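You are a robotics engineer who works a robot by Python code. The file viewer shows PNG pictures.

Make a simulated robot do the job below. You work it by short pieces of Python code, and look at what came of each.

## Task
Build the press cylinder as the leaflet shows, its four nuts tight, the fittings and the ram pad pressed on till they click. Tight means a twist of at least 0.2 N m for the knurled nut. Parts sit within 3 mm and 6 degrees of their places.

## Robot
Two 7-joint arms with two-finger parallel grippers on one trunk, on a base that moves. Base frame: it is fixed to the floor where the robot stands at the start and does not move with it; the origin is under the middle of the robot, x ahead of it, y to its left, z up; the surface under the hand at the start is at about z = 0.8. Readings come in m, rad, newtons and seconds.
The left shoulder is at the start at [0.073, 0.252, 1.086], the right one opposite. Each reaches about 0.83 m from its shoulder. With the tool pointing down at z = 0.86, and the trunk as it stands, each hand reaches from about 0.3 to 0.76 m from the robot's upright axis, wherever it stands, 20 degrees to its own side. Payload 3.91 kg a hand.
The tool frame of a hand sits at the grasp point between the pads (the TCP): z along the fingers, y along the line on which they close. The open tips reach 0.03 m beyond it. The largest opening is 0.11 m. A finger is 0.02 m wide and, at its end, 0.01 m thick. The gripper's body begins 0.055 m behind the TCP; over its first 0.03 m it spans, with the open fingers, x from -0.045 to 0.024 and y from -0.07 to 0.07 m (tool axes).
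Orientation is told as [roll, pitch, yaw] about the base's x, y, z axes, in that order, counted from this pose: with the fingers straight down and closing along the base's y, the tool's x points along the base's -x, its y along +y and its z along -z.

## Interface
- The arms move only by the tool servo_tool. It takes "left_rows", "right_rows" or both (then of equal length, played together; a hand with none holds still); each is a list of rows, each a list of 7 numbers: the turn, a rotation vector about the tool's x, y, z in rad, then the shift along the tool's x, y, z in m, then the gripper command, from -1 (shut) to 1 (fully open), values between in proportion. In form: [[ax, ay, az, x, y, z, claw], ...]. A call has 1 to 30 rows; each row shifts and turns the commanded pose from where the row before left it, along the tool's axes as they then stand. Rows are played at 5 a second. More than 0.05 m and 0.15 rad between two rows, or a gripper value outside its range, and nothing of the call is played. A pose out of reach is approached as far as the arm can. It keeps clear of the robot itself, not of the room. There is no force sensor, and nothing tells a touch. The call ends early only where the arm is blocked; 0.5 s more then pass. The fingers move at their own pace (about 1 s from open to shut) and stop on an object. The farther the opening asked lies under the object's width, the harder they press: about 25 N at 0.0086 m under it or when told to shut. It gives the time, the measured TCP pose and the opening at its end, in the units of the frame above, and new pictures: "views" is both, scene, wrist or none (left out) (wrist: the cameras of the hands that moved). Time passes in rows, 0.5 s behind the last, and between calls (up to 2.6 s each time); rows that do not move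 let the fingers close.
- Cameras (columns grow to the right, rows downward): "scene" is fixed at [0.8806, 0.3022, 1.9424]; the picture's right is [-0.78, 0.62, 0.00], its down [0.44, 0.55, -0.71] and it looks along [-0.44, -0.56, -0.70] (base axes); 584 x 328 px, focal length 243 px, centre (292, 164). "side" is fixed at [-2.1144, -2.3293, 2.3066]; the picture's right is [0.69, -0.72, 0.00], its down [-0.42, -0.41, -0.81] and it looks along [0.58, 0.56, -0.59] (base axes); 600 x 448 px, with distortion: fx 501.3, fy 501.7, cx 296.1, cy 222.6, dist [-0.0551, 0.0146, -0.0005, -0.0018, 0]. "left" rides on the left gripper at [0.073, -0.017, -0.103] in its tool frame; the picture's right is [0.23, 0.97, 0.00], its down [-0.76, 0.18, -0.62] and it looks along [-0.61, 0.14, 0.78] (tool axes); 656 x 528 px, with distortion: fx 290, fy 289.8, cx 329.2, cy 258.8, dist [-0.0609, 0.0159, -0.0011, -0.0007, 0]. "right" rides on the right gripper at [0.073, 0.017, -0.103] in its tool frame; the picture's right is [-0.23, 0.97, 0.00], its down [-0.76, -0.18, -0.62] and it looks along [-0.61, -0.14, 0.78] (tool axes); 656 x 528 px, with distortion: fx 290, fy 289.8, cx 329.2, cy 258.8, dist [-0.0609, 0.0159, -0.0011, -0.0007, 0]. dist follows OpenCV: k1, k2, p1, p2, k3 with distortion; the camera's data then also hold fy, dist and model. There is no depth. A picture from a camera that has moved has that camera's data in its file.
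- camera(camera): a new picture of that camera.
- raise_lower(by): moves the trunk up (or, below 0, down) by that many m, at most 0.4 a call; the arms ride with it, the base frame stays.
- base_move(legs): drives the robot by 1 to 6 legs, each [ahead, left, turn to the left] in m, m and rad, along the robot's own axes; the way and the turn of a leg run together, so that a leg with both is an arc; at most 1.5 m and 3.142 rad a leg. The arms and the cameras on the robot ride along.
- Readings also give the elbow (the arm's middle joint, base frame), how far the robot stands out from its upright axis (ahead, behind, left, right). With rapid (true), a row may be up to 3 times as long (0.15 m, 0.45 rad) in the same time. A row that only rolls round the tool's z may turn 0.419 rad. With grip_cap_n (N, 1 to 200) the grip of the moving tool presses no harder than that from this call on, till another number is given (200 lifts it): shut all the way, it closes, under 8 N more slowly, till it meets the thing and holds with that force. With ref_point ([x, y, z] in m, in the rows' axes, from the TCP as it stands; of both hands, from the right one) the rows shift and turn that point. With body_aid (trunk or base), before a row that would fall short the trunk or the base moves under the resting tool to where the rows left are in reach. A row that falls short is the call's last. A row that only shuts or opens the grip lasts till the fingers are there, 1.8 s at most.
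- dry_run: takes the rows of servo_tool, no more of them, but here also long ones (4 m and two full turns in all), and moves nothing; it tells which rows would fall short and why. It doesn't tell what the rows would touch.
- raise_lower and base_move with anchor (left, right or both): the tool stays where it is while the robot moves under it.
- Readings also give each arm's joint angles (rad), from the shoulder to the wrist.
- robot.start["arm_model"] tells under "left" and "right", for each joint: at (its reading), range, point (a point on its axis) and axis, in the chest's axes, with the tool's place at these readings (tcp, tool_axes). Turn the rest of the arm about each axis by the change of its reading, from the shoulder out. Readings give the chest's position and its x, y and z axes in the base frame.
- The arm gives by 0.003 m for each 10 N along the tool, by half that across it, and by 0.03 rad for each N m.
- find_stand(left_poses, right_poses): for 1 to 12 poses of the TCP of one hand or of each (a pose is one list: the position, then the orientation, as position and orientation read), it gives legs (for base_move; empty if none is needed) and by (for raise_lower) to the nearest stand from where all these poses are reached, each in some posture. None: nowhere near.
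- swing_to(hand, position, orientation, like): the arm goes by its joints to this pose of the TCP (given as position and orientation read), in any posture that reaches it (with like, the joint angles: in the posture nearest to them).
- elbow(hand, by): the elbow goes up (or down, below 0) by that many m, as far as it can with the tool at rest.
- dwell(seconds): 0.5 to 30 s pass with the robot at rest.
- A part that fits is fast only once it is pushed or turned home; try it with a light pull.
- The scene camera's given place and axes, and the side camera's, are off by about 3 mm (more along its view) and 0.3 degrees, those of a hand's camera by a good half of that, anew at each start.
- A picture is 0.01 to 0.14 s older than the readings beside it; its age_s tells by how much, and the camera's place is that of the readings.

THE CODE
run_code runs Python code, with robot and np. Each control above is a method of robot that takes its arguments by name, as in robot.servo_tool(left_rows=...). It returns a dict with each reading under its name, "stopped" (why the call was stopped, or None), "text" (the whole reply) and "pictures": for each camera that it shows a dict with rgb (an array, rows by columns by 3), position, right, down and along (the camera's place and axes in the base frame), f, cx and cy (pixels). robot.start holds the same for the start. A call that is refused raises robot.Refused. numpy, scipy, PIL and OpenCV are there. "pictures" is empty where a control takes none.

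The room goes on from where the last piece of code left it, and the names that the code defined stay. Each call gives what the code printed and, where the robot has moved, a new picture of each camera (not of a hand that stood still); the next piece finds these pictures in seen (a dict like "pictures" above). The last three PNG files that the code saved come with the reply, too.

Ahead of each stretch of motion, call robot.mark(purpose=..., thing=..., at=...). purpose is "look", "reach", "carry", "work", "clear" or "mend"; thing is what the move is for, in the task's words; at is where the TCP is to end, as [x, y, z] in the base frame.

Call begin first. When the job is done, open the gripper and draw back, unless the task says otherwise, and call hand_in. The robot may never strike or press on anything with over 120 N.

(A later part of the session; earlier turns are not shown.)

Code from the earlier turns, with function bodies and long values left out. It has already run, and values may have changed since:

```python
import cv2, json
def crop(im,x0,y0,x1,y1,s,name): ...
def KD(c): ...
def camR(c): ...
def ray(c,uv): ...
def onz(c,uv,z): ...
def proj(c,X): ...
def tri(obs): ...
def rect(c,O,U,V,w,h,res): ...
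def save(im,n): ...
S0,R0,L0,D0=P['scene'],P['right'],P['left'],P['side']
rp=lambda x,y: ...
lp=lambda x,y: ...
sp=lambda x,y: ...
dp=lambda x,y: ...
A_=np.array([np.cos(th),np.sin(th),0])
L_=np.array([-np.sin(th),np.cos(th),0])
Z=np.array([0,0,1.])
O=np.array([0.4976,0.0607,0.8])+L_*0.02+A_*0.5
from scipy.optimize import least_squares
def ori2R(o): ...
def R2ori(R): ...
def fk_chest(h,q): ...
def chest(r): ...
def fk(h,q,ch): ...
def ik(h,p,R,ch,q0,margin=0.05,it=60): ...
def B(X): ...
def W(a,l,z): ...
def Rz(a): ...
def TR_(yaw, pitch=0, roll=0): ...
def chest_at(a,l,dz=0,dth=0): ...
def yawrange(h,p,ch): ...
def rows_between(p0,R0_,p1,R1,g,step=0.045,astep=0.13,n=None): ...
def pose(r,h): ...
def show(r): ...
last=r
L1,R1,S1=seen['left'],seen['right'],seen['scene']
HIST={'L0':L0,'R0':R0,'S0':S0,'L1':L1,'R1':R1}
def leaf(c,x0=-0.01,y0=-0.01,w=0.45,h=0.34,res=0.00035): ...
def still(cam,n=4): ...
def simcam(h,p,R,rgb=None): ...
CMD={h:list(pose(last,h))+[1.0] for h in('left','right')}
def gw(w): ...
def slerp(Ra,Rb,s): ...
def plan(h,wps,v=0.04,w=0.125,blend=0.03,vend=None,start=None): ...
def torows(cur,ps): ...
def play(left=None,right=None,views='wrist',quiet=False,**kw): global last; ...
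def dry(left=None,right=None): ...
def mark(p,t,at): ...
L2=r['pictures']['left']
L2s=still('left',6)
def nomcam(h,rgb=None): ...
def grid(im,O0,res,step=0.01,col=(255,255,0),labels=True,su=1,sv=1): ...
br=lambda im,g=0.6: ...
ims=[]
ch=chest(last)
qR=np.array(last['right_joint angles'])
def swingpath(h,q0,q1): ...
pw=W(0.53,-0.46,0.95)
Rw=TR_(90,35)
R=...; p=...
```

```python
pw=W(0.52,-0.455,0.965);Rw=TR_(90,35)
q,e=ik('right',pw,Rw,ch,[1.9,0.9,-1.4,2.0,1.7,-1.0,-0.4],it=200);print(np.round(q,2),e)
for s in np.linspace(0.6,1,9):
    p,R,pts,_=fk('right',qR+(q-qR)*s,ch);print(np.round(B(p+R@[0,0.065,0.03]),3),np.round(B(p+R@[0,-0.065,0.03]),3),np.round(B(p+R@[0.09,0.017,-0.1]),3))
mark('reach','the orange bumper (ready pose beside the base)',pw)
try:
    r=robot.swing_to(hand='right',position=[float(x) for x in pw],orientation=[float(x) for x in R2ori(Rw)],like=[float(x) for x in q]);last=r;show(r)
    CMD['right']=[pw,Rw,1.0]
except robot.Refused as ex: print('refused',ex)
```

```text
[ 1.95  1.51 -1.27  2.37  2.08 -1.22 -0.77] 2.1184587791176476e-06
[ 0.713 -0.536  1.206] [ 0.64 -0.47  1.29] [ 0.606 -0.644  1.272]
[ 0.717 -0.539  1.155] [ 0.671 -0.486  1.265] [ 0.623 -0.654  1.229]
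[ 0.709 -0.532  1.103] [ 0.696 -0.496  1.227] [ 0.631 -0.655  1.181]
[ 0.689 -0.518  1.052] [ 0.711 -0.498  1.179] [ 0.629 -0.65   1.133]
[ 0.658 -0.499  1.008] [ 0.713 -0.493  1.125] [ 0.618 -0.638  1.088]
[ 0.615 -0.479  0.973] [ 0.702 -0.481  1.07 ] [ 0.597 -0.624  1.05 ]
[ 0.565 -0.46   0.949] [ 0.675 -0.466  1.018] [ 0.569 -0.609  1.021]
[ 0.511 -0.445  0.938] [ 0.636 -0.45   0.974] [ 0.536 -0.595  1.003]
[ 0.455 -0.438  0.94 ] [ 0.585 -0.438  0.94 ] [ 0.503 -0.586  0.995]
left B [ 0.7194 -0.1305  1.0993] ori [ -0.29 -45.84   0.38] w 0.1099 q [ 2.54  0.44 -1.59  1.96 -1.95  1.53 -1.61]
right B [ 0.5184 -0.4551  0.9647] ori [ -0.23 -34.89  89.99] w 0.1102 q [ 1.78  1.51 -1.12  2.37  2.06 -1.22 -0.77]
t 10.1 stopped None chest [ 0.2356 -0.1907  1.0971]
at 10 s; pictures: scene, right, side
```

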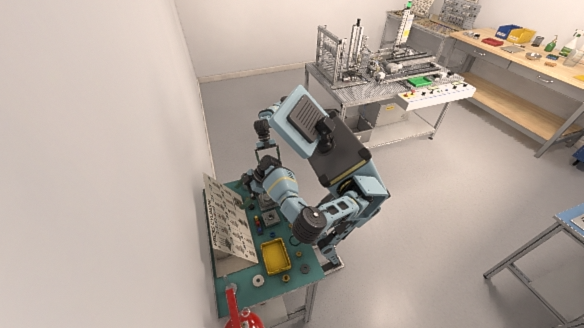

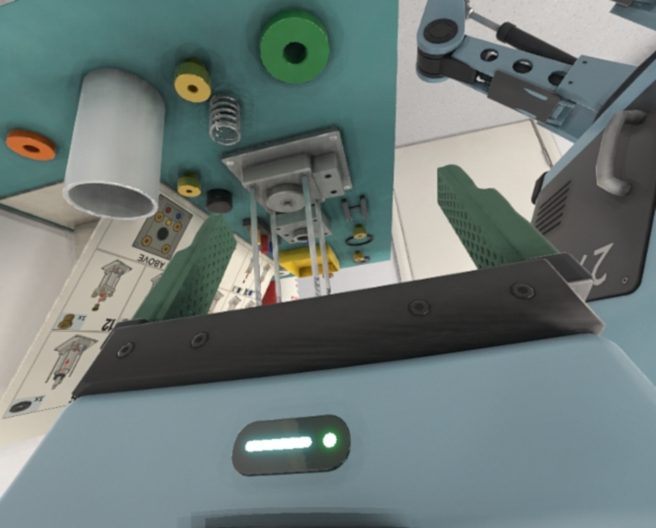

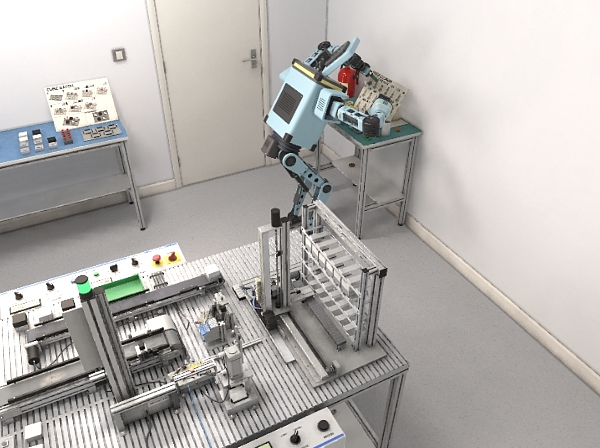

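```python
R2=still('right',4);HIST['R2']=R2
def tcp(tip,R,d=0.03,x=0.0): return np.array(tip)-R[:,2]*d-R[:,0]*x
Rf=TR_(0,30)
ps=plan('left',[(tcp(W(0.668,-0.10,0.885),Rf),Rf,gw(0.028))])
dry(left=ps)
mark('reach','the blue fitting',ps[-1][0])
r=play(left=ps)
L3=still('left',4);HIST['L3']=L3
def view(c,X,size=0.1,px=900,up=Z,name=None,g=1.0,asp=1.0):
    """upright virtual pinhole view from camera c centred on X; returns a camera dict"""
    o=np.array(c['position']);al=np.array(X)-o;d=np.linalg.norm(al);al/=d
    ri=np.cross(al,up);ri/=np.linalg.norm(ri);dn=np.cross(al,ri);f=px*d/size;H=int(px*asp)
    uu,vv=np.meshgrid(np.arange(px)-px/2,np.arange(H)-H/2)
    Xs=o+al+uu[...,None]/f*ri+vv[...,None]/f*dn
    m=np.nan_to_num(proj(c,Xs),nan=-10).astype(np.float32)
    im=cv2.remap(c['rgb'],m[...,0],m[...,1],cv2.INTER_CUBIC)
    if g!=1: im=br(im,g)
    v=dict(position=o,right=ri,down=dn,along=al,f=f,cx=px/2,cy=H/2,rgb=im,src=c)
    if name: save(im,name)
    return v
v1=view(L3,W(0.66,-0.135,0.83),0.15,1200,name='a.png',asp=0.7)
v2=view(R2,W(0.57,-0.281,0.84),0.16,1200,name='b.png',asp=0.8)
save(leaf(L3,x0=0.0,y0=0.21,w=0.42,h=0.1,res=0.00027),'c.png')
```

```text
dry 8 every row is in reach
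left B [ 0.654  -0.1024  0.9105] err mm [ 1.  -2.4 -0.5] deg [-0.2  -0.31  0.04] w 0.0279 q [ 2.24  0.54 -1.75  2.2  -2.07  1.48 -1.41] t 12.1
at 12 s; pictures: scene, left, side, a.png, b.png, c.png
```

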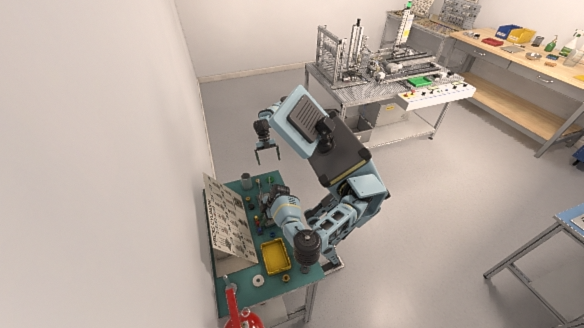

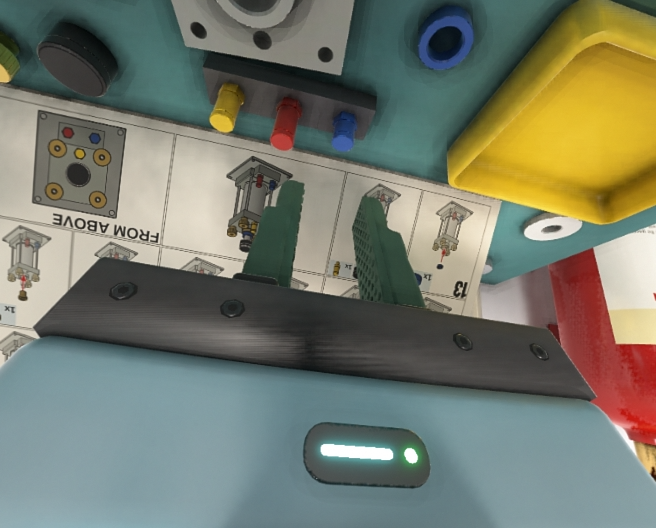

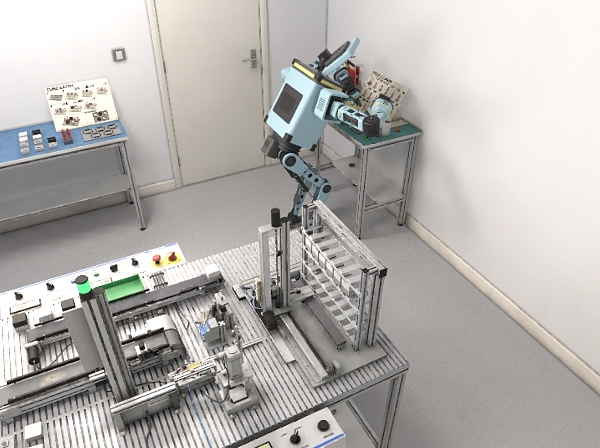

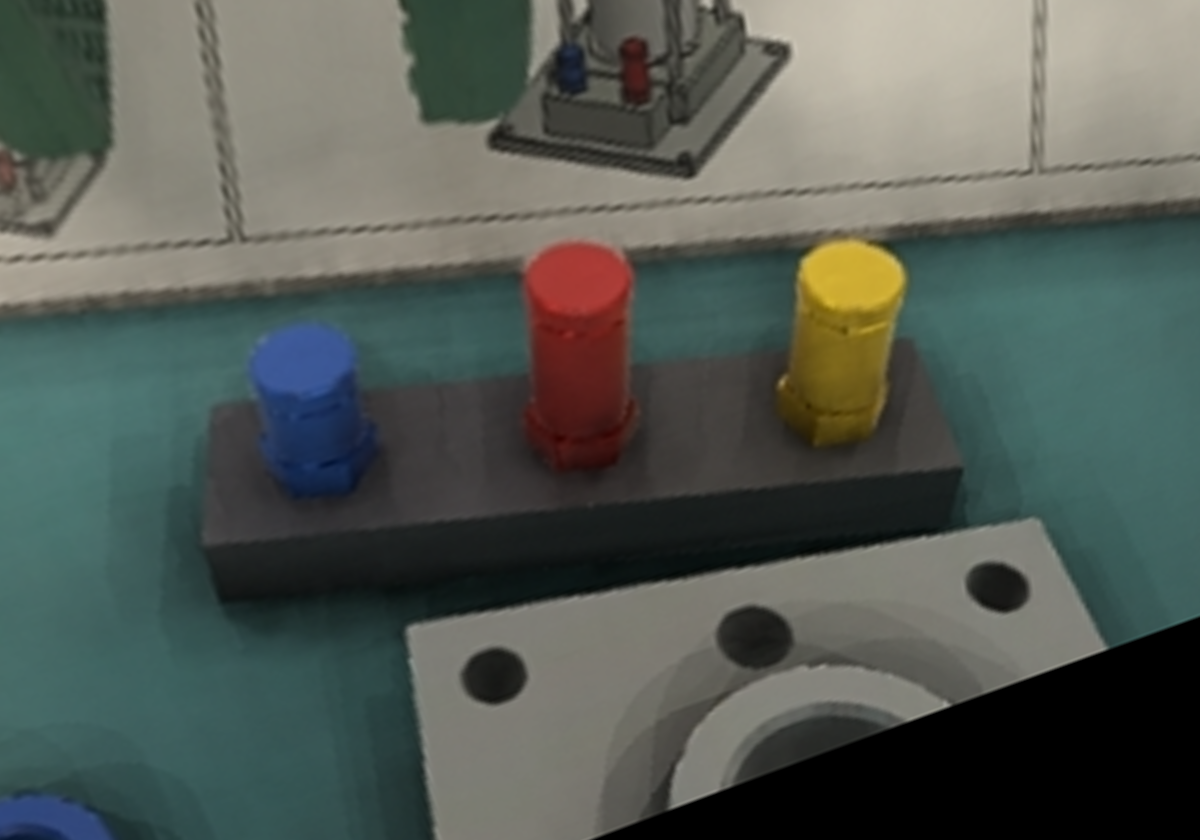

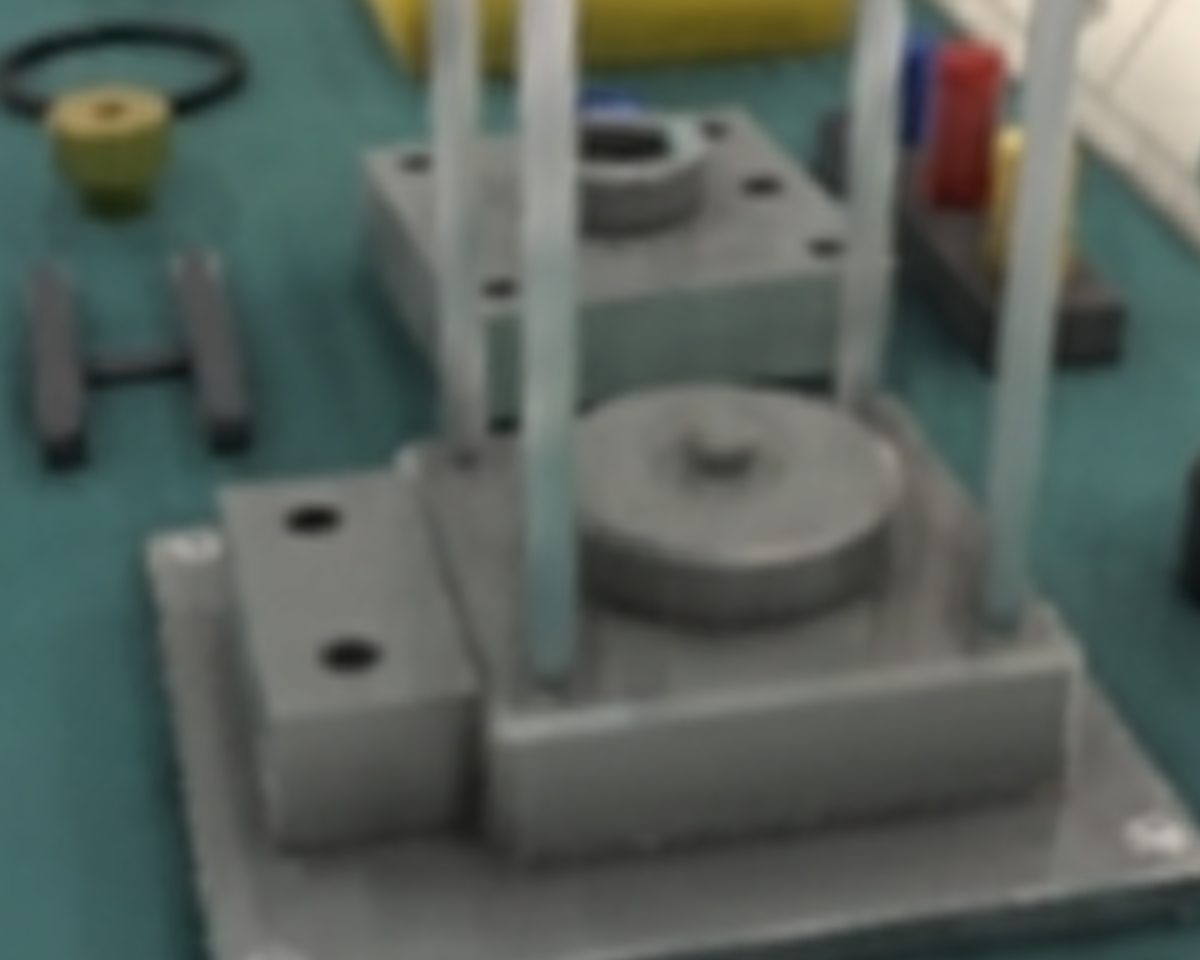

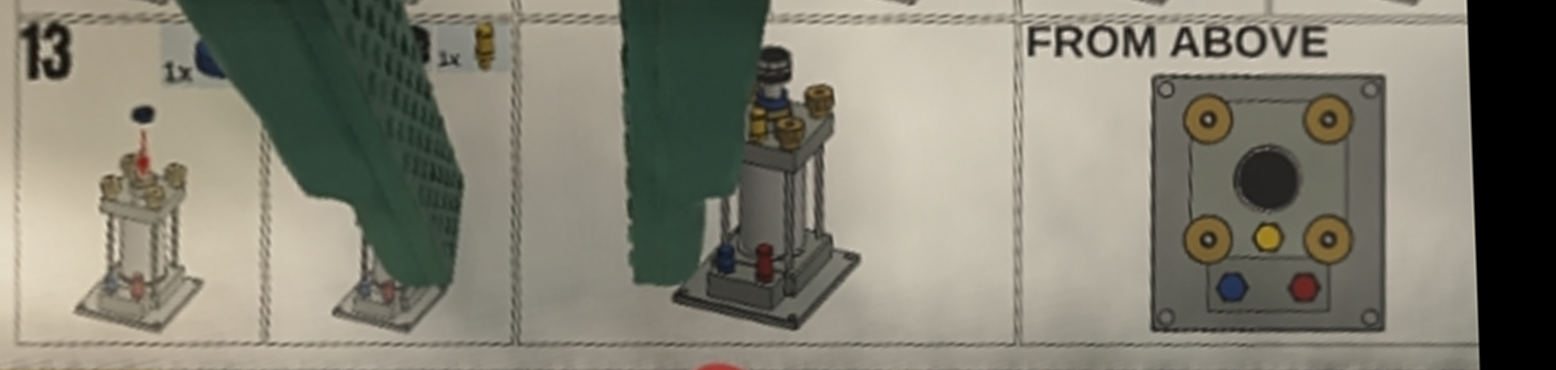

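```python
RB=np.array([A_,L_,Z])
def toB(c):
    d=dict(c)
    for k in('position','right','down','along'): d[k]=RB@np.array(c[k])
    d['B']=True;return d
def moved(c,x):
    """x: shift (m) and turn (rad) in the camera's own axes"""
    R=camR(c);d=dict(c);Q=R@cv2.Rodrigues(np.array(x[3:6],float))[0]
    d.update(position=np.array(c['position'])+R@np.array(x[:3]),right=Q[:,0],down=Q[:,1],along=Q[:,2]);return d
def v2s(v,uv): return proj(v['src'],v['position']+ray(v,uv))
HIST['L2']=L2s
VB={k:toB(v) for k,v in HIST.items() if k[0] in 'LR'}
r0=lambda x,y:np.array((200+(x-2.5)/6,135+(y-2.5)/6))
r1=lambda x,y:np.array((655-(x-2.5)/6,527-(300+(y-2.5)/6)))
r2=lambda x,y:v2s(v2,(x,y))
l3=lambda x,y:v2s(v1,(x,y))
l1=lambda x,y:proj(L1,O+Z*0.005-L_*x*0.0006-A_*y*0.0006)
l0=lambda x,y:proj(L0,O+Z*0.005-L_*x*0.0007-A_*y*0.0007)
OBS={'hR':dict(R0=r0(627,254),R1=r1(678,853),R2=r2(351,655)),'hB':dict(R0=r0(764,267),R1=r1(509,891),R2=r2(313,519)),
'pin':dict(R0=r0(679,470),R1=r1(604,604),R2=r2(712,437),L1=l1(869,610)),
'rNR':dict(R0=r0(519,615),R1=r1(326,570)),'rNL':dict(R0=r0(806,638),L1=l1(828,672)),'rFR':dict(R0=r0(524,820),R1=r1(428,250),L1=l1(972,527)),'rFL':dict(R0=r0(781,843),R1=r1(95,313),L1=l1(828,529)),
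'sNR':dict(R0=r0(512,150),R1=r1(869,905)),'sNL':dict(R0=r0(891,187),R1=r1(397,1016),R2=r2(197,547)),'sFR':dict(R0=r0(511,516),R1=r1(922,430),R2=r2(1155,833)),'sFL':dict(R0=r0(841,543),L1=l1(777,538)),
'cNR':dict(R0=r0(1025,426),R1=r1(212,774),R2=r2(499,289),L1=l1(699,634),L0=l0(621,529)),'cNL':dict(R0=r0(1234,431),R2=r2(414,163),L1=l1(594,641),L0=l0(532,537)),
'cFR':dict(R0=r0(1003,601),R1=r1(283,520),R2=r2(827,247),L1=l1(690,529),L0=l0(615,440),L3=l3(997,587)),'cFL':dict(R0=r0(1198,606),R1=r1(18,594),R2=r2(713,129),L1=l1(586,537),L0=l0(525,447),L3=l3(494,675)),
'cP':dict(R0=r0(1102,601),R1=r1(153,559),R2=r2(762,186),L1=l1(640,536),L0=l0(570,445),L3=l3(755,636)),
'fB':dict(R0=rp(733,506),L0=lp(411,451),L3=l3(303,360),L1=l1(548,457)),'fR':dict(R0=rp(682,513),L0=lp(331,424),L3=l3(578,280),R2=r2(970,55),L1=l1(609,452)),'fY':dict(R0=rp(624,504),L0=lp(262,386),L3=l3(852,277),L1=l1(673,453)),
'green':dict(R0=r0(147,165),R1=r1(1293,757),R2=(295,52.5)),'nRN':dict(R0=r0(149,437),R1=r1(1297,427),R2=(191.5,86),L1=l1(1130,581)),'nRF':dict(R1=r1(877,221),L1=l1(930,435),R2=(188.5,187.5)),
'orange':dict(R0=r0(274,862),R1=(448.3,241),L1=l1(1089,283),R2=(31,149)),'nL1':dict(L0=l0(451,620),L1=l1(505,736),R2=r2(110,108)),'nL2':dict(L0=l0(219,596),L1=l1(236,709),R0=rp(1105,322)),
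'washer':dict(R0=rp(1201,316),L0=lp(940,444),L1=l1(135,712)),'white':dict(L0=lp(758,694),L1=l1(171,353),L3=(553,229)),'bush':dict(L0=l0(90,453),L1=l1(75,546))}
def BA(OBS,VB,sig=0.35):
    vs=sorted({k for o in OBS.values() for k in o});ns=list(OBS)
    X0=np.array([tri([(VB[k],uv) for k,uv in OBS[n].items()])[0] for n in ns])
    def un(x): return {'L':x[:6],'R':x[6:12]},x[12:12+6*len(vs)].reshape(-1,6),x[12+6*len(vs):].reshape(-1,3)
    def f(x):
        m,d,X=un(x);res=[m[h]/np.array([.0015]*3+[.003]*3) for h in 'LR']+[(d/np.array([.0008]*3+[.002]*3)).ravel()]
        for i,k in enumerate(vs):
            c=moved(VB[k],m[k[0]]+d[i]);j=[a for a,n in enumerate(ns) if k in OBS[n]]
            res.append(((proj(c,X[j])-np.array([OBS[ns[a]][k] for a in j]))/sig).ravel())
        return np.concatenate(res)
    s=least_squares(f,np.r_[np.zeros(12+6*len(vs)),X0.ravel()],loss='soft_l1',x_scale=1e-3)
    m,d,X=un(s.x)
    return m,dict(zip(vs,d)),dict(zip(ns,X)),{k:moved(VB[k],m[k[0]]+d[i]) for i,k in enumerate(vs)}
MNT,DV,PT,VC=BA(OBS,VB)
print({k:v*1e3 for k,v in MNT.items()})
for k in DV: print(k,np.round(DV[k]*1e3,1))
for n in PT: print(n,np.round(PT[n]*1e3,1),' '.join('%s%.1f'%(k+':',np.linalg.norm(proj(VC[k],PT[n])-uv)) for k,uv in OBS[n].items()))
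```

```text
{'L': array([ 0.6856,  1.1136,  1.25  , -1.8276,  2.7909,  0.856 ]), 'R': array([ 0.9653,  0.9132, -0.3887, -2.2367,  1.0489, -1.7996])}
L0 [ 0.2  0.   0.  -1.   0.9  1.2]
L1 [-0.   0.   0.8  0.1  0.8  0.1]
L3 [-0.   0.2 -0.3  0.1 -0.7 -0.8]
R0 [ 0.3 -0.3  1.1 -0.5  0.5 -0.4]
R1 [-0.2  0.2 -0.3  0.4 -0.6  0.1]
R2 [ 0.2  0.3 -0.6 -0.8  0.5 -0.4]
hR [ 532.6 -295.7  829.3] R0:0.0 R1:0.2 R2:0.1
hB [ 532.5 -259.5  829.3] R0:0.1 R1:0.1 R2:0.0
pin [ 586.6 -277.5  845.1] R0:0.2 R1:0.1 R2:1.2 L1:0.4
rNR [ 555.3 -308.   963.5] R0:0.9 R1:0.4
rNL [ 556.5 -247.   963.5] R0:0.2 L1:0.2
rFR [ 616.3 -306.4  961.4] R0:0.3 R1:0.1 L1:0.1
rFL [ 615.8 -246.9  962.6] R0:0.2 R1:0.3 L1:0.4
sNR [ 517.2 -328.6  806.7] R0:0.8 R1:0.4
sNL [ 517.3 -226.3  807.8] R0:1.0 R1:0.2 R2:0.3
sFR [ 630.9 -328.4  808.3] R0:0.9 R1:0.3 R2:0.4
sFL [ 631.9 -226.6  803.4] R0:0.2 L1:0.2
cNR [ 574.  -181.5  825.6] R0:0.1 R1:0.1 R2:0.1 L1:0.4 L0:0.2
cNL [ 569.4 -121.8  825.6] R0:0.1 R2:0.1 L1:0.4 L0:0.4
cFR [ 633.8 -177.   825.4] R0:0.1 R1:0.1 R2:0.1 L1:0.4 L0:0.3 L3:0.1
cFL [ 629.4 -117.3  825.6] R0:0.1 R1:0.2 R2:0.1 L1:0.3 L0:0.1 L3:0.1
cP [ 630.7 -147.4  825.5] R0:0.3 R1:0.1 R2:0.1 L1:0.5 L0:0.1 L3:0.1
fB [674.8 -97.  833.1] R0:0.4 L0:1.1 L3:0.2 L1:0.6
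fR [ 675.4 -132.6  842.1] R0:0.7 L0:0.4 L3:0.1 R2:0.1 L1:0.6
fY [ 675.3 -168.5  838.4] R0:0.5 L0:0.3 L3:0.1 L1:0.2
green [ 528.1 -426.3  808.8] R0:0.0 R1:0.1 R2:0.0
nRN [ 605.1 -431.8  819.3] R0:0.2 R1:0.3 R2:0.1 L1:0.1
nRF [ 690.1 -315.4  817.4] R1:1.3 L1:0.4 R2:0.5
orange [ 783.  -412.2  807.9] R0:0.3 R1:0.2 L1:0.2 R2:0.0
nL1 [514.7 -69.2 821.6] L0:0.1 L1:0.1 R2:0.3
nL2 [530.3  87.3 821.9] L0:0.3 L1:0.3 R0:0.1
washer [526.9 156.3 807.5] R0:0.5 L0:0.2 L1:0.2
white [740.3 134.4 808.8] L0:0.4 L1:0.5 L3:0.1
bush [623.4 173.5 830.6] L0:0.1 L1:0.1
at 12 s; pictures: none, as the robot has not moved
```

```python
from scipy.ndimage import map_coordinates,gaussian_filter
# primitives (bench coordinates); each gives points and tangents for a camera
def circ(a,l,z,r,arc='all',n=40,half=75):
    def f(c):
        o=c['position'];t0=np.arctan2(o[1]-l,o[0]-a)
        if arc=='all': t=np.linspace(0,2*np.pi,n,endpoint=False)
        elif arc=='near': t=t0+np.radians(np.linspace(-half,half,n//2))
        elif arc=='far': t=t0+np.pi+np.radians(np.linspace(-half,half,n//2))
        else: t=np.radians(np.linspace(arc[0],arc[1],n//2))
        return np.c_[a+r*np.cos(t),l+r*np.sin(t),z+0*t],np.c_[-np.sin(t),np.cos(t),0*t]
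    return f
def seg(P_,Q_,n=14):
    P_=np.array(P_,float);Q_=np.array(Q_,float);s=np.linspace(0.08,0.92,n)[:,None]
    return lambda c:(P_+(Q_-P_)*s,np.tile((Q_-P_)/np.linalg.norm(Q_-P_),(n,1)))
def sil(a,l,z0,z1,r,n=10,sides=(1,-1),lean=(0,0)):
    def f(c):
        o=c['position'];t0=np.arctan2(o[1]-l,o[0]-a);dt=np.arccos(min(1,r/np.hypot(o[1]-l,o[0]-a)));zz=np.linspace(z0,z1,n)
        X=np.vstack([np.c_[a+r*np.cos(t0+s*dt)+lean[0]*(zz-z0),l+r*np.sin(t0+s*dt)+lean[1]*(zz-z0),zz] for s in sides])
        return X,np.tile([lean[0],lean[1],1.],(len(X),1))
    return f
def pn(c,prims):
    XT=[p(c) for p in prims];X=np.vstack([x[0] for x in XT]);T=np.vstack([x[1] for x in XT])
    u=proj(c,X);t=proj(c,X+T*1e-4)-u;t/=np.linalg.norm(t,axis=1)[:,None]+1e-12
    return u,np.c_[t[:,1],-t[:,0]]
def prep(c):
    if 'F' not in c: c['F']=gaussian_filter(np.sqrt(c['rgb'].astype(np.float32)*255),(0.4,0.4,0))
    return c['F']
def search(c,u,nn,rng,thr=4):
    F=prep(c);s=np.arange(-rng-0.5,rng+0.51,0.125);u=np.nan_to_num(u,nan=-50);nn=np.nan_to_num(nn);t=np.c_[-nn[:,1],nn[:,0]]
    pr=0
    for o in(-0.7,0,0.7):
        Pp=u[:,None]+nn[:,None]*s[None,:,None]+t[:,None]*o
        pr=pr+np.stack([map_coordinates(F[...,k],[Pp[...,1],Pp[...,0]],order=1,mode='nearest') for k in range(3)],-1)/3
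    g=np.linalg.norm(pr[:,8:]-pr[:,:-8],axis=-1)/1.73;ss=s[4:-4]
    g=gaussian_filter(g,(0,2))
    pk=(g[:,1:-1]>=g[:,2:])&(g[:,1:-1]>=g[:,:-2])
    sc=np.where(pk,g[:,1:-1]*np.exp(-0.5*(ss[1:-1]/rng)**2),0);i=sc.argmax(1)+1;k=np.arange(len(u))
    a,b,d=g[k,i-1],g[k,i],g[k,i+1];off=ss[i]+0.125*np.clip(0.5*(a-d)/(a-2*b+d-1e-9),-1,1)
    H,W_=F.shape[:2]
    w=(sc.max(1)>thr)*np.minimum(1,b/12)*((u[:,0]>2)&(u[:,0]<W_-3)&(u[:,1]>2)&(u[:,1]<H-3))
    if c.get('mask') is not None: w=w*c['mask'][np.clip(u[:,1],0,H-1).astype(int),np.clip(u[:,0],0,W_-1).astype(int)]
    return u+nn*off[:,None],w
def efit(model,p0,cams,free=None,rngs=(3,2,1.2,1.0),prior={},camfree=None,verbose=True):
    """model(p,key)->primitives; cams: dict; camfree: (sigma_pos,sigma_rot) lets each camera move"""
    p=dict(p0);free=list(p0) if free is None else list(free);ks=list(cams)
    for k in ks: prep(cams[k])
    x=np.r_[[p[n] for n in free],np.zeros(6*len(ks) if camfree else 0)]
    def un(x):
        q=dict(p);q.update(zip(free,x))
        return q,({k:moved(cams[k],x[len(free)+6*i:len(free)+6*i+6]) for i,k in enumerate(ks)} if camfree else cams)
    for rng in rngs:
        q,C=un(x);E={}
        for k in ks:
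            u,nn=pn(C[k],model(q,k));E[k]=search(C[k],u,nn,rng)
        def f(x):
            q,C=un(x);res=[]
            for k in ks:
                u,nn=pn(C[k],model(q,k));res.append(np.nan_to_num(((u-E[k][0])*nn).sum(1))*E[k][1]/0.3)
            res.append([(q[n]-p0[n])/prior.get(n,0.01) for n in free])
            if camfree: res.append(x[len(free):]/np.tile([camfree[0]]*3+[camfree[1]]*3,len(ks)))
            return np.concatenate(res)
        s=least_squares(f,x,loss='cauchy',x_scale=1e-3,max_nfev=12);x=s.x
    q,C=un(x)
    if verbose:
        sd=np.sqrt(np.diag(np.linalg.pinv(s.jac.T@s.jac)))
        print(' '.join('%s=%.2f(%.2f)'%(n,q[n]*1e3,sd[i]*1e3) for i,n in enumerate(free)),'| med px %.2f'%(0.3*np.median(np.abs(s.fun[s.fun!=0]))))
    return q,C
def over(c,prims,X,size,px=500,asp=1.0,g=0.8,up=Z,col=(255,0,255)):
    v=view(c,X,size,px,g=g,asp=asp,up=up);im=v['rgb'].copy()
    if prims:
        for u in proj(v,np.vstack([p(c)[0] for p in prims])):
            if np.isfinite(u).all(): cv2.circle(im,(int(round(u[0]*8)),int(round(u[1]*8))),9,col,-1,cv2.LINE_AA,3)
    return im
def sheet(ims,name,cols=3):
    h=max(i.shape[0] for i in ims);w=max(i.shape[1] for i in ims);rows=(len(ims)+cols-1)//cols
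    S=np.zeros((rows*h,min(cols,len(ims))*w,3),np.uint8)
    for k,i in enumerate(ims): S[k//cols*h:k//cols*h+i.shape[0],k%cols*w:k%cols*w+i.shape[1]]=i
    save(S,name)
for k in VC: VC[k]['mask']=None
def mbase(p,k):
    a,l=p['a'],p['l'];s=p['s']
    out=[circ(a,l,p['zs'],p['rs']),circ(a,l,p['zp'],p['rp'],n=16),circ(p['ah'],l+p['lh'],p['zh'],p['rh'],n=16),circ(p['ah'],l-p['lh'],p['zh'],p['rh'],n=16)]
    out+=[sil(a+i*s,l+j*s,0.845,0.955,p['rr']) for i in(1,-1) for j in(1,-1)]
    if k[0]=='R': out+=[circ(a,l,p['zb'],p['rs'],'near',half=50)]
    return out
pb=dict(a=0.586,l=-0.2773,s=0.030,zs=0.8395,rs=0.023,zp=0.845,rp=0.004,ah=0.5325,lh=0.018,zh=0.8293,rh=0.004,rr=0.003,zb=0.829)
cams={k:VC[k] for k in('R0','R1','R2','L1')}
pb,_=efit(mbase,pb,cams,rngs=(2,1.5,1.2,1))
sheet([over(cams[k],mbase(pb,k),(0.575,-0.277,0.85),0.14,700) for k in cams],'a.png',2)
```

```text
a=586.39(0.04) l=-277.36(0.05) s=30.03(0.04) zs=839.57(0.12) rs=24.58(0.06) zp=845.19(0.22) rp=4.11(0.13) ah=532.48(0.08) lh=17.98(0.09) zh=829.08(0.10) rh=3.21(0.06) rr=3.15(0.04) zb=829.24(0.14) | med px 0.15
at 12 s; pictures: a.png
```

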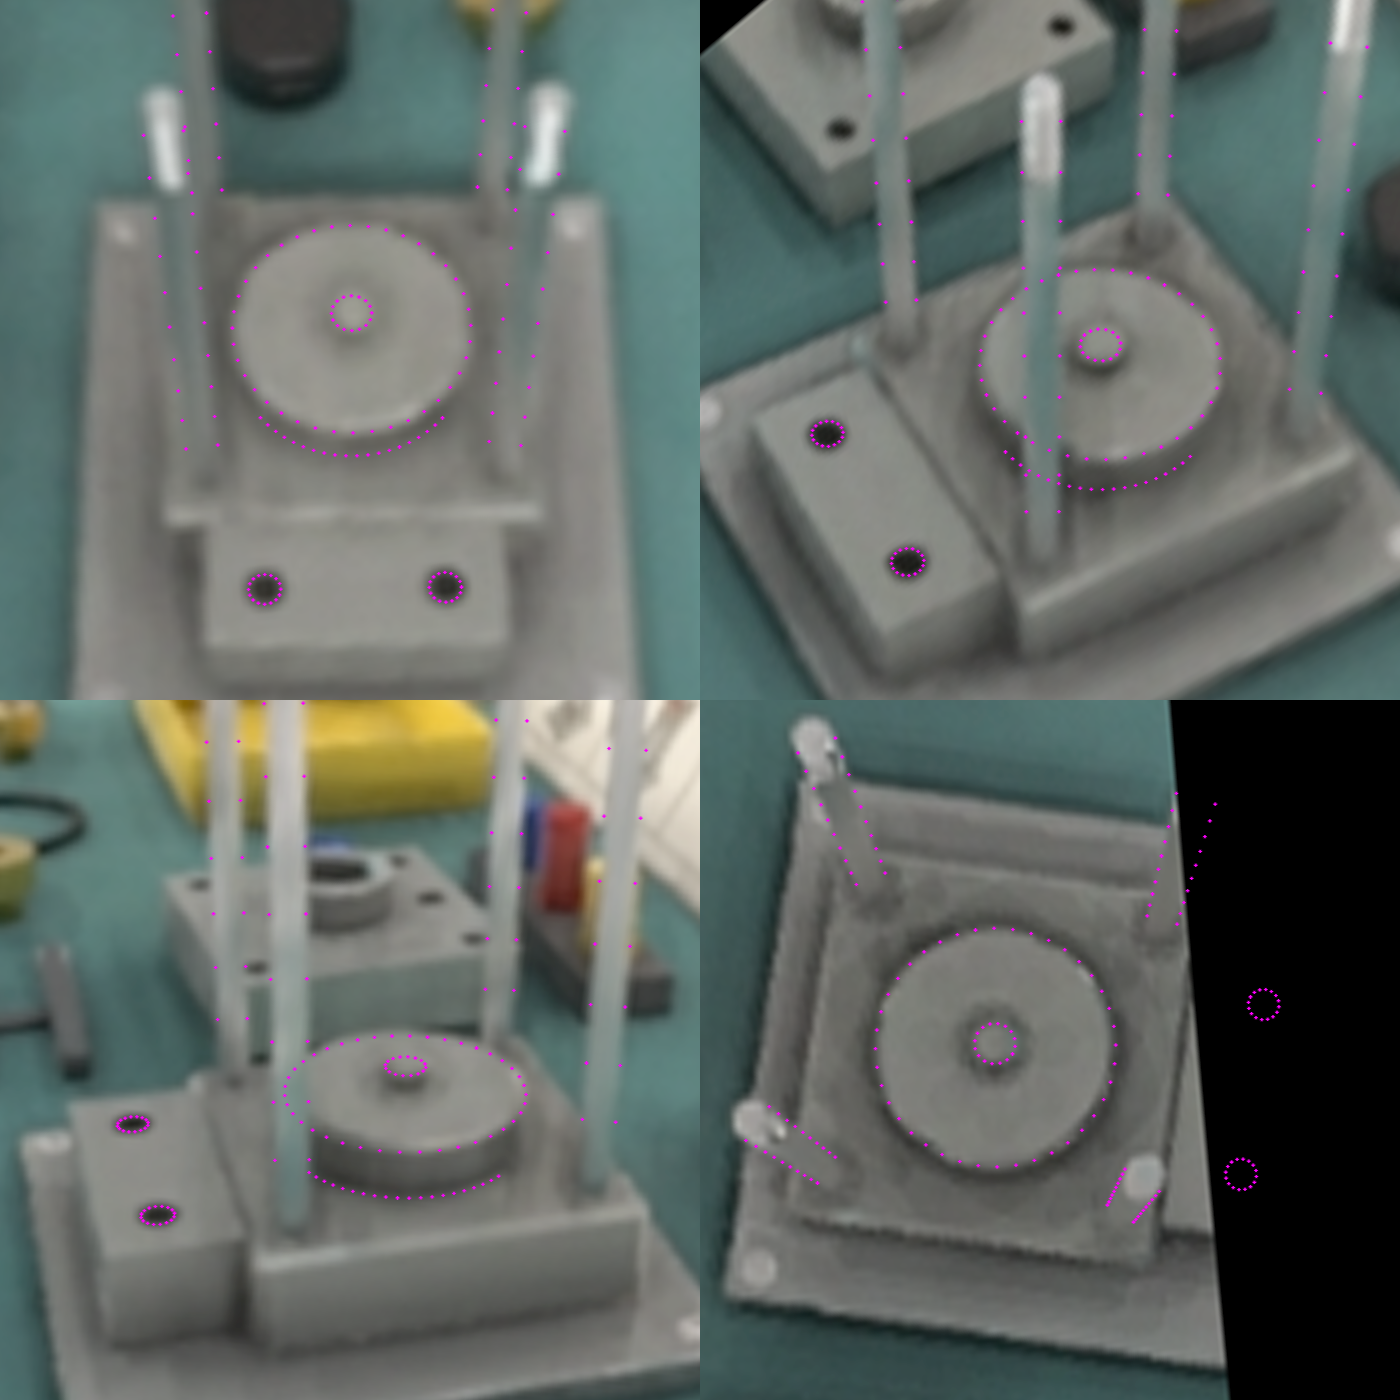

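```python
ZT=0.801
def mring(p,k): return [circ(p['a'],p['l'],p['z'],p['ro'],'far',half=100),circ(p['a'],p['l'],p['z'],p['ri'],'near',n=30,half=100),circ(p['a'],p['l'],p['z'],p['ri'],'far',n=20,half=60),circ(p['a'],p['l'],p['z'],p['ro'],'near',half=60)]
def mtube(p,k): return [circ(p['a'],p['l'],p['z'],p['ro']),circ(p['a'],p['l'],p['z'],p['ri']),sil(p['a'],p['l'],0.81,0.89,p['ro']),circ(p['a'],p['l'],p['z0'],p['ro'],'near',half=60)]
def mor(p,k): return [circ(p['a'],p['l'],p['z'],p['ro']),circ(p['a'],p['l'],p['z'],p['ri'])]
PARTS={};ims=[]
for n,m,p0,ks in [('tube',mtube,dict(a=0.677,l=-0.426,z=0.904,ro=0.0265,ri=0.024,z0=0.801),('L1','R2')),
 ('oring',mor,dict(a=0.521,l=0.002,z=0.804,ro=0.031,ri=0.0255),('L0','L1')),
 ('orange',mring,dict(a=0.783,l=-0.4122,z=0.808,ro=0.017,ri=0.005),('L1','R2','R0')),
 ('green',mring,dict(a=0.5281,l=-0.4263,z=0.809,ro=0.024,ri=0.008),('R0','R1','R2')),
 ('washer',mring,dict(a=0.5269,l=0.1563,z=0.8075,ro=0.021,ri=0.008),('L0','L1')),
 ('white',mring,dict(a=0.7403,l=0.1344,z=0.8088,ro=0.024,ri=0.008),('L0','L1','L3'))]:
    print(n,end=': ');p,_=efit(m,p0,{k:VC[k] for k in ks},rngs=(3,2,1.2,1));PARTS[n]=p
    for k in ks[:2]: ims.append(over(VC[k],m(p,k),(p['a'],p['l'],p['z']-(0.04 if n=='tube' else 0)),0.16 if n=='tube' else 0.08,380,up=Z if n=='tube' else np.array([1.,0,0])))
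sheet(ims,'a.png',4)
```

```text
tube: a=675.57(0.16) l=-424.02(0.19) z=904.01(0.27) ro=25.27(0.18) ri=23.71(0.17) z0=795.64(0.44) | med px 0.12
oring: a=519.54(0.12) l=1.98(0.13) z=805.01(0.34) ro=29.42(0.13) ri=25.03(0.11) | med px 0.26
orange: a=783.52(0.14) l=-412.04(0.09) z=807.18(0.12) ro=16.15(0.08) ri=4.69(0.08) | med px 0.24
green: a=528.31(0.06) l=-426.16(0.08) z=809.00(0.14) ro=24.28(0.05) ri=8.00(0.05) | med px 0.14
washer: a=526.82(0.09) l=155.93(0.20) z=808.81(0.29) ro=20.61(0.10) ri=8.29(0.09) | med px 0.14
white: a=741.79(0.15) l=134.67(0.14) z=807.86(0.13) ro=24.59(0.09) ri=7.50(0.12) | med px 0.20
at 12 s; pictures: a.png
```

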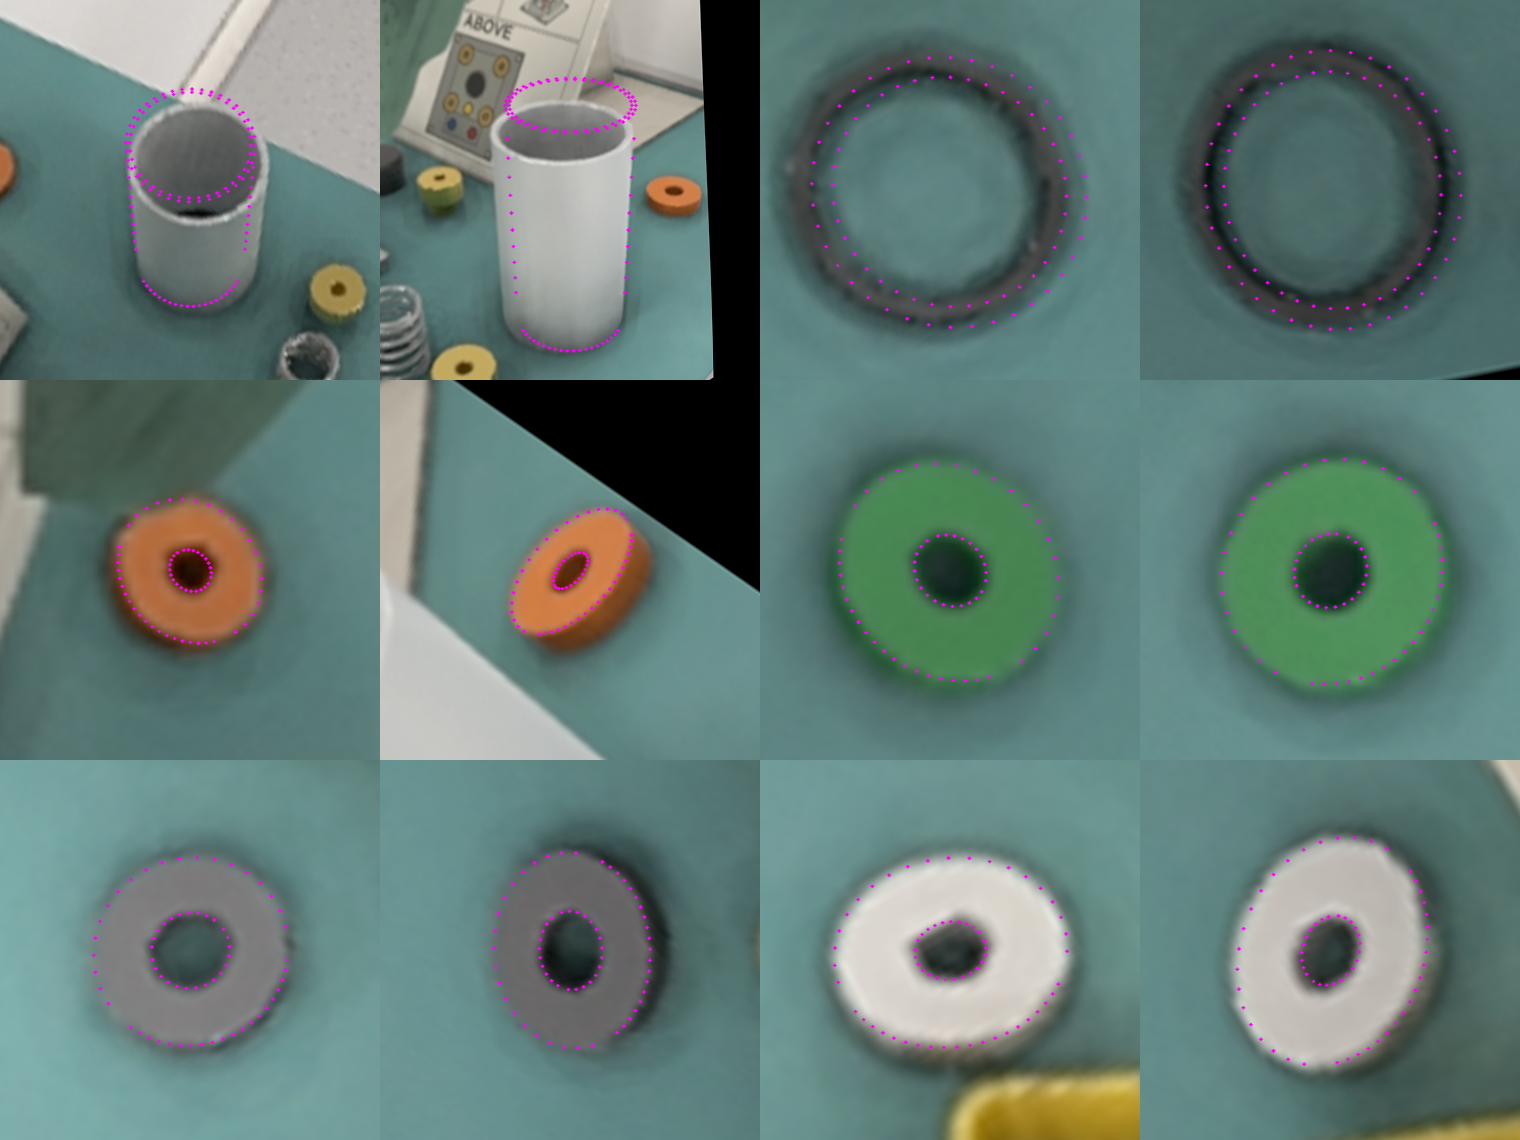

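```python
ims=[]
def mfit(p,k): return [circ(p['a'],p['l'],p['z'],p['r'],n=24),sil(p['a'],p['l'],p['z']-0.012,p['z']-0.001,p['r'],n=6)]
for n,m,p0,ks in [('tube',mtube,dict(a=0.672,l=-0.426,z=0.893,ro=0.028,ri=0.025,z0=0.799),('L1','R2')),
 ('oring',mor,dict(a=0.5195,l=0.006,z=0.804,ro=0.031,ri=0.0255),('L0','L1')),
 ('fB',mfit,dict(a=0.6748,l=-0.097,z=0.833,r=0.0065),('L3','L0','L1','R0')),
 ('fR',mfit,dict(a=0.6754,l=-0.1326,z=0.842,r=0.0065),('L3','R2','L0','L1','R0')),
 ('fY',mfit,dict(a=0.6753,l=-0.1685,z=0.8384,r=0.0065),('L3','R1','L0','L1','R0'))]:
    print(n,end=': ');p,_=efit(m,p0,{k:VC[k] for k in ks},rngs=(3,2,1.2,1));PARTS[n]=p
    for k in ks[:2]: ims.append(over(VC[k],m(p,k),(p['a'],p['l'],p['z']-(0.04 if n=='tube' else 0.005)),0.16 if n=='tube' else 0.08 if n=='oring' else 0.05,380,up=Z if n!='oring' else np.array([1.,0,0])))
sheet(ims,'a.png',4)
n=nomcam('left',br(L3['rgb']));n=moved(n,MNT['L'])
save(grid(rect(n,[0.01,-0.04,-0.045],[0,1,0],[0,0,1],0.08,0.09,0.0001),(-0.04,-0.045),0.0001,0.005),'b.png')
```

```text
tube: a=672.07(0.07) l=-424.25(0.08) z=891.82(0.10) ro=28.10(0.06) ri=25.01(0.08) z0=798.47(0.29) | med px 0.11
oring: a=520.61(0.10) l=5.76(0.16) z=806.06(0.35) ro=31.34(0.10) ri=25.46(0.12) | med px 0.21
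fB: a=675.55(0.13) l=-96.47(0.08) z=833.10(0.19) r=6.59(0.06) | med px 0.12
fR: a=675.49(0.12) l=-132.54(0.07) z=842.38(0.14) r=6.88(0.05) | med px 0.19
fY: a=675.83(0.10) l=-168.39(0.06) z=838.30(0.12) r=6.94(0.04) | med px 0.19
at 12 s; pictures: a.png, b.png
```

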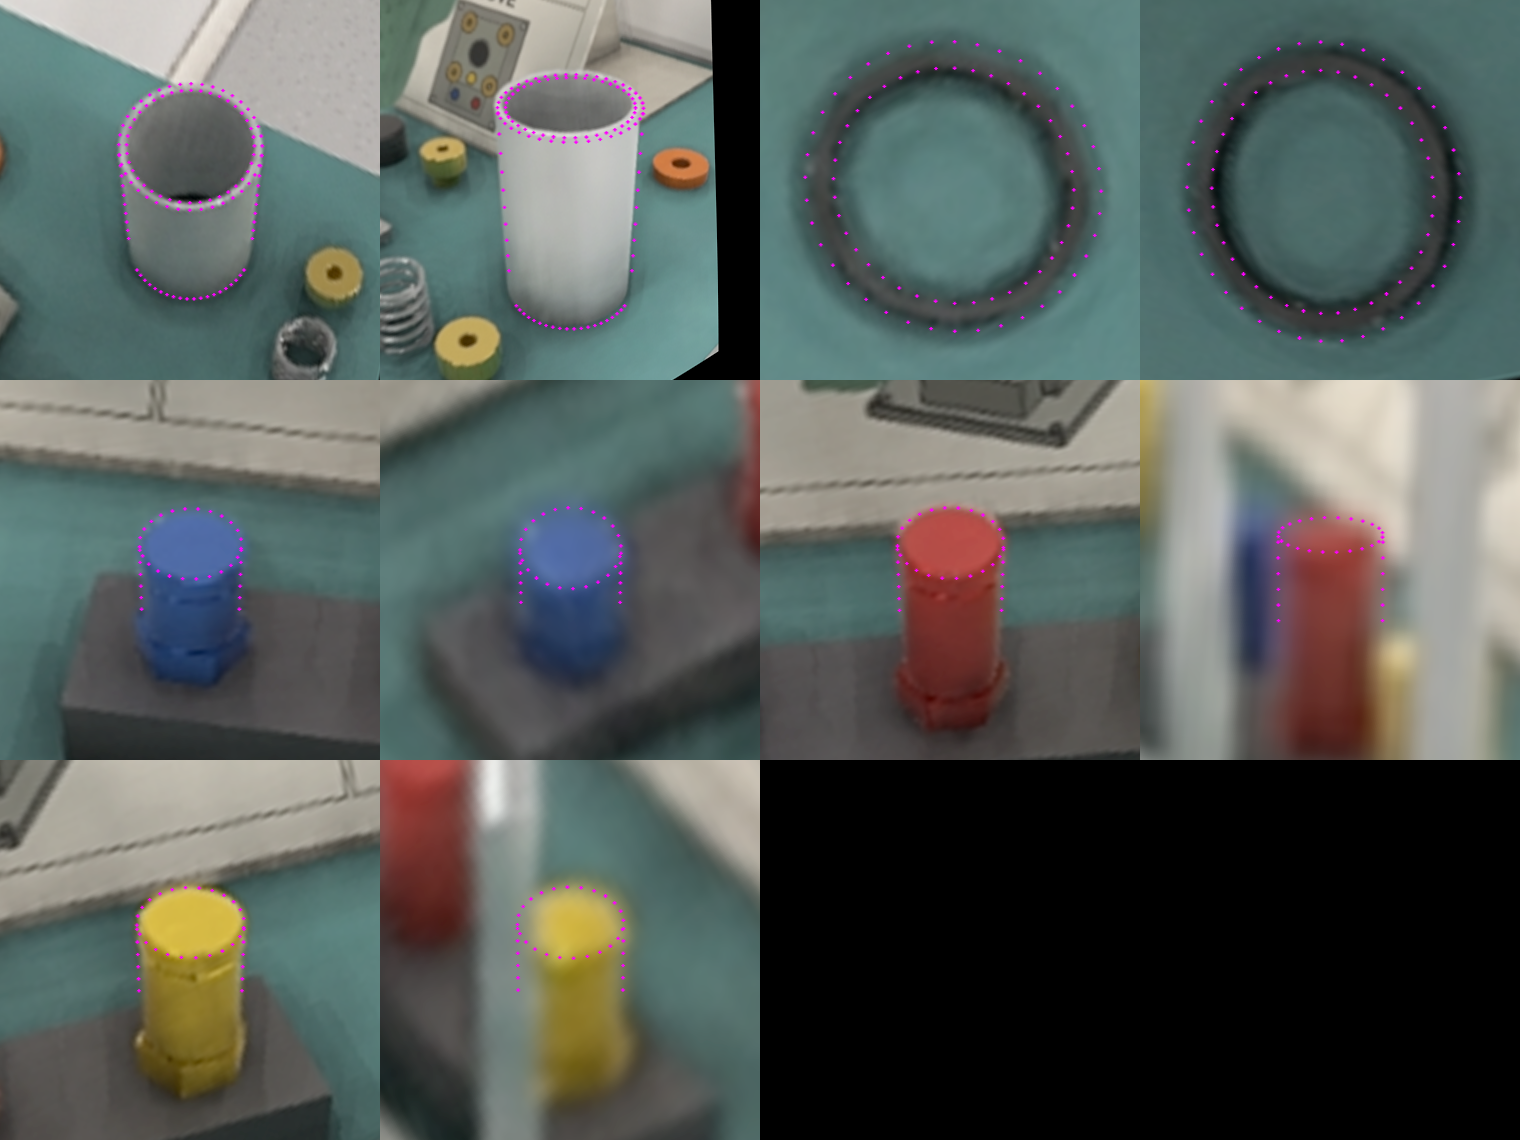

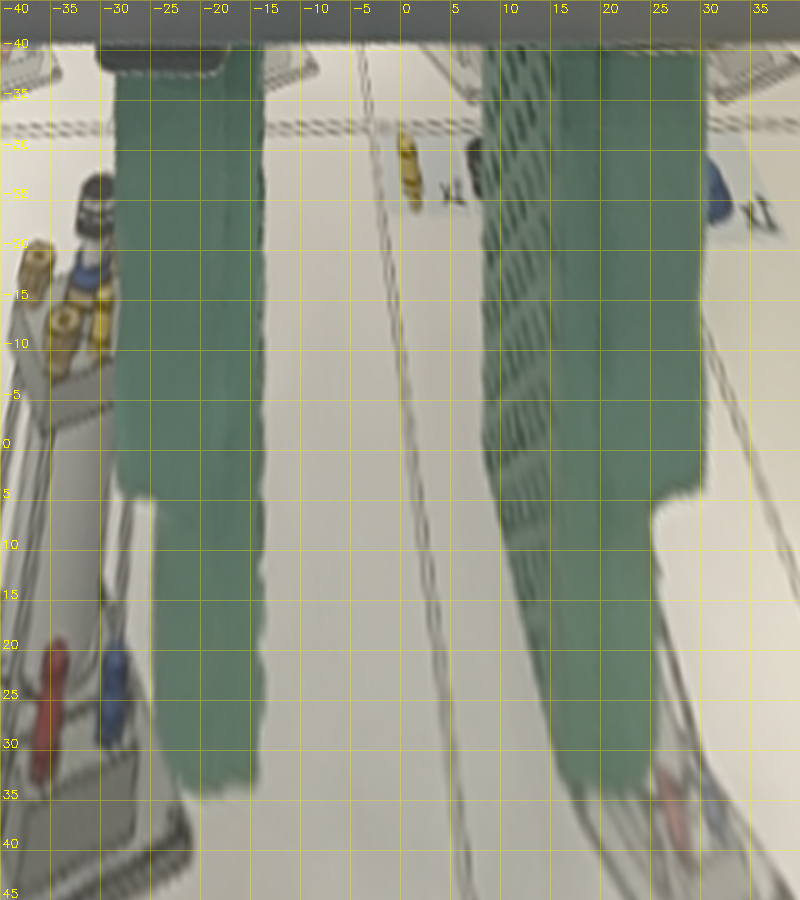

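```python
def mfing(g,h):
    def m(p):
        out=[];w=p['w'];zt=p['zt'];s=1 if h=='left' else -1
        for sg in(1,-1):
            y=sg*(g/2+p['dg'])
            if abs(y+s*0.017)>0.01 and (sg*s>0 or g>0.05):
                out+=[seg((-w,y,-0.02),(-w,y,zt-0.002)),seg((w-0.002,y,zt),(-w+0.002,y,zt),8)]
            else: out+=[seg((w,y,-0.035),(w,y,zt-0.004))]
            out+=[seg((w,sg*(g/2+p['t2']),-0.03),(w,sg*(g/2+p['t2']),-0.002),8)]
        return out
    return m
def fitfing(h,imgs,m0):
    base=nomcam(h);p0=dict(w=0.01,zt=0.03,dg=0.0,t2=0.0145);names=list(p0)
    sg=np.array([.0007,.0003,.0004,.001]);x=np.r_[[p0[n] for n in names],m0]
    cs=[(dict(base,rgb=im),g) for im,g in imgs]
    for c,g in cs: prep(c)
    for rng in(6,4,2,1.5):
        p=dict(zip(names,x));E=[]
        for c,g in cs:
            cc=moved(c,x[4:]);u,nn=pn(cc,mfing(g,h)(p));E.append(search(cc,u,nn,rng))
        def f(x):
            p=dict(zip(names,x));res=[(x[:4]-[p0[n] for n in names])/sg,(x[4:]-m0)/np.array([.0012]*3+[.002]*3)]
            for (c,g),e in zip(cs,E):
                u,nn=pn(moved(c,x[4:]),mfing(g,h)(p));res.append(((u-e[0])*nn).sum(1)*e[1]/1.5)
            return np.concatenate(res)
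        s=least_squares(f,x,loss='soft_l1',x_scale=1e-3);x=s.x
    p=dict(zip(names,x));cc=moved(base,x[4:]);print(h,np.round(x*1e3,2),'cam in tool',cc['position']*1e3)
    return x[4:],[over(moved(c,x[4:]),mfing(g,h)(p),(0,0,0.0),0.15,700,asp=0.6,up=np.array([0,0,-1.])) for c,g in cs]
mL_,i1=fitfing('left',[(L2s['rgb'],0.1099),(L3['rgb'],0.0279)],MNT['L'])
mR_,i2=fitfing('right',[(R1['rgb'],0.1102),(R2['rgb'],0.1102)],MNT['R'])
sheet(i1+i2,'a.png',2)
```

```text
left [ 9.36 29.98  0.36 14.8  -0.35  2.06  3.84 -2.25  3.3   1.02] cam in tool [  69.0284  -16.436  -101.2759]
right [ 9.29 29.98  0.24 14.72  0.23  1.78  0.86 -2.18  0.93  0.09] cam in tool [  71.0725   16.7892 -103.4349]
at 12 s; pictures: a.png
```

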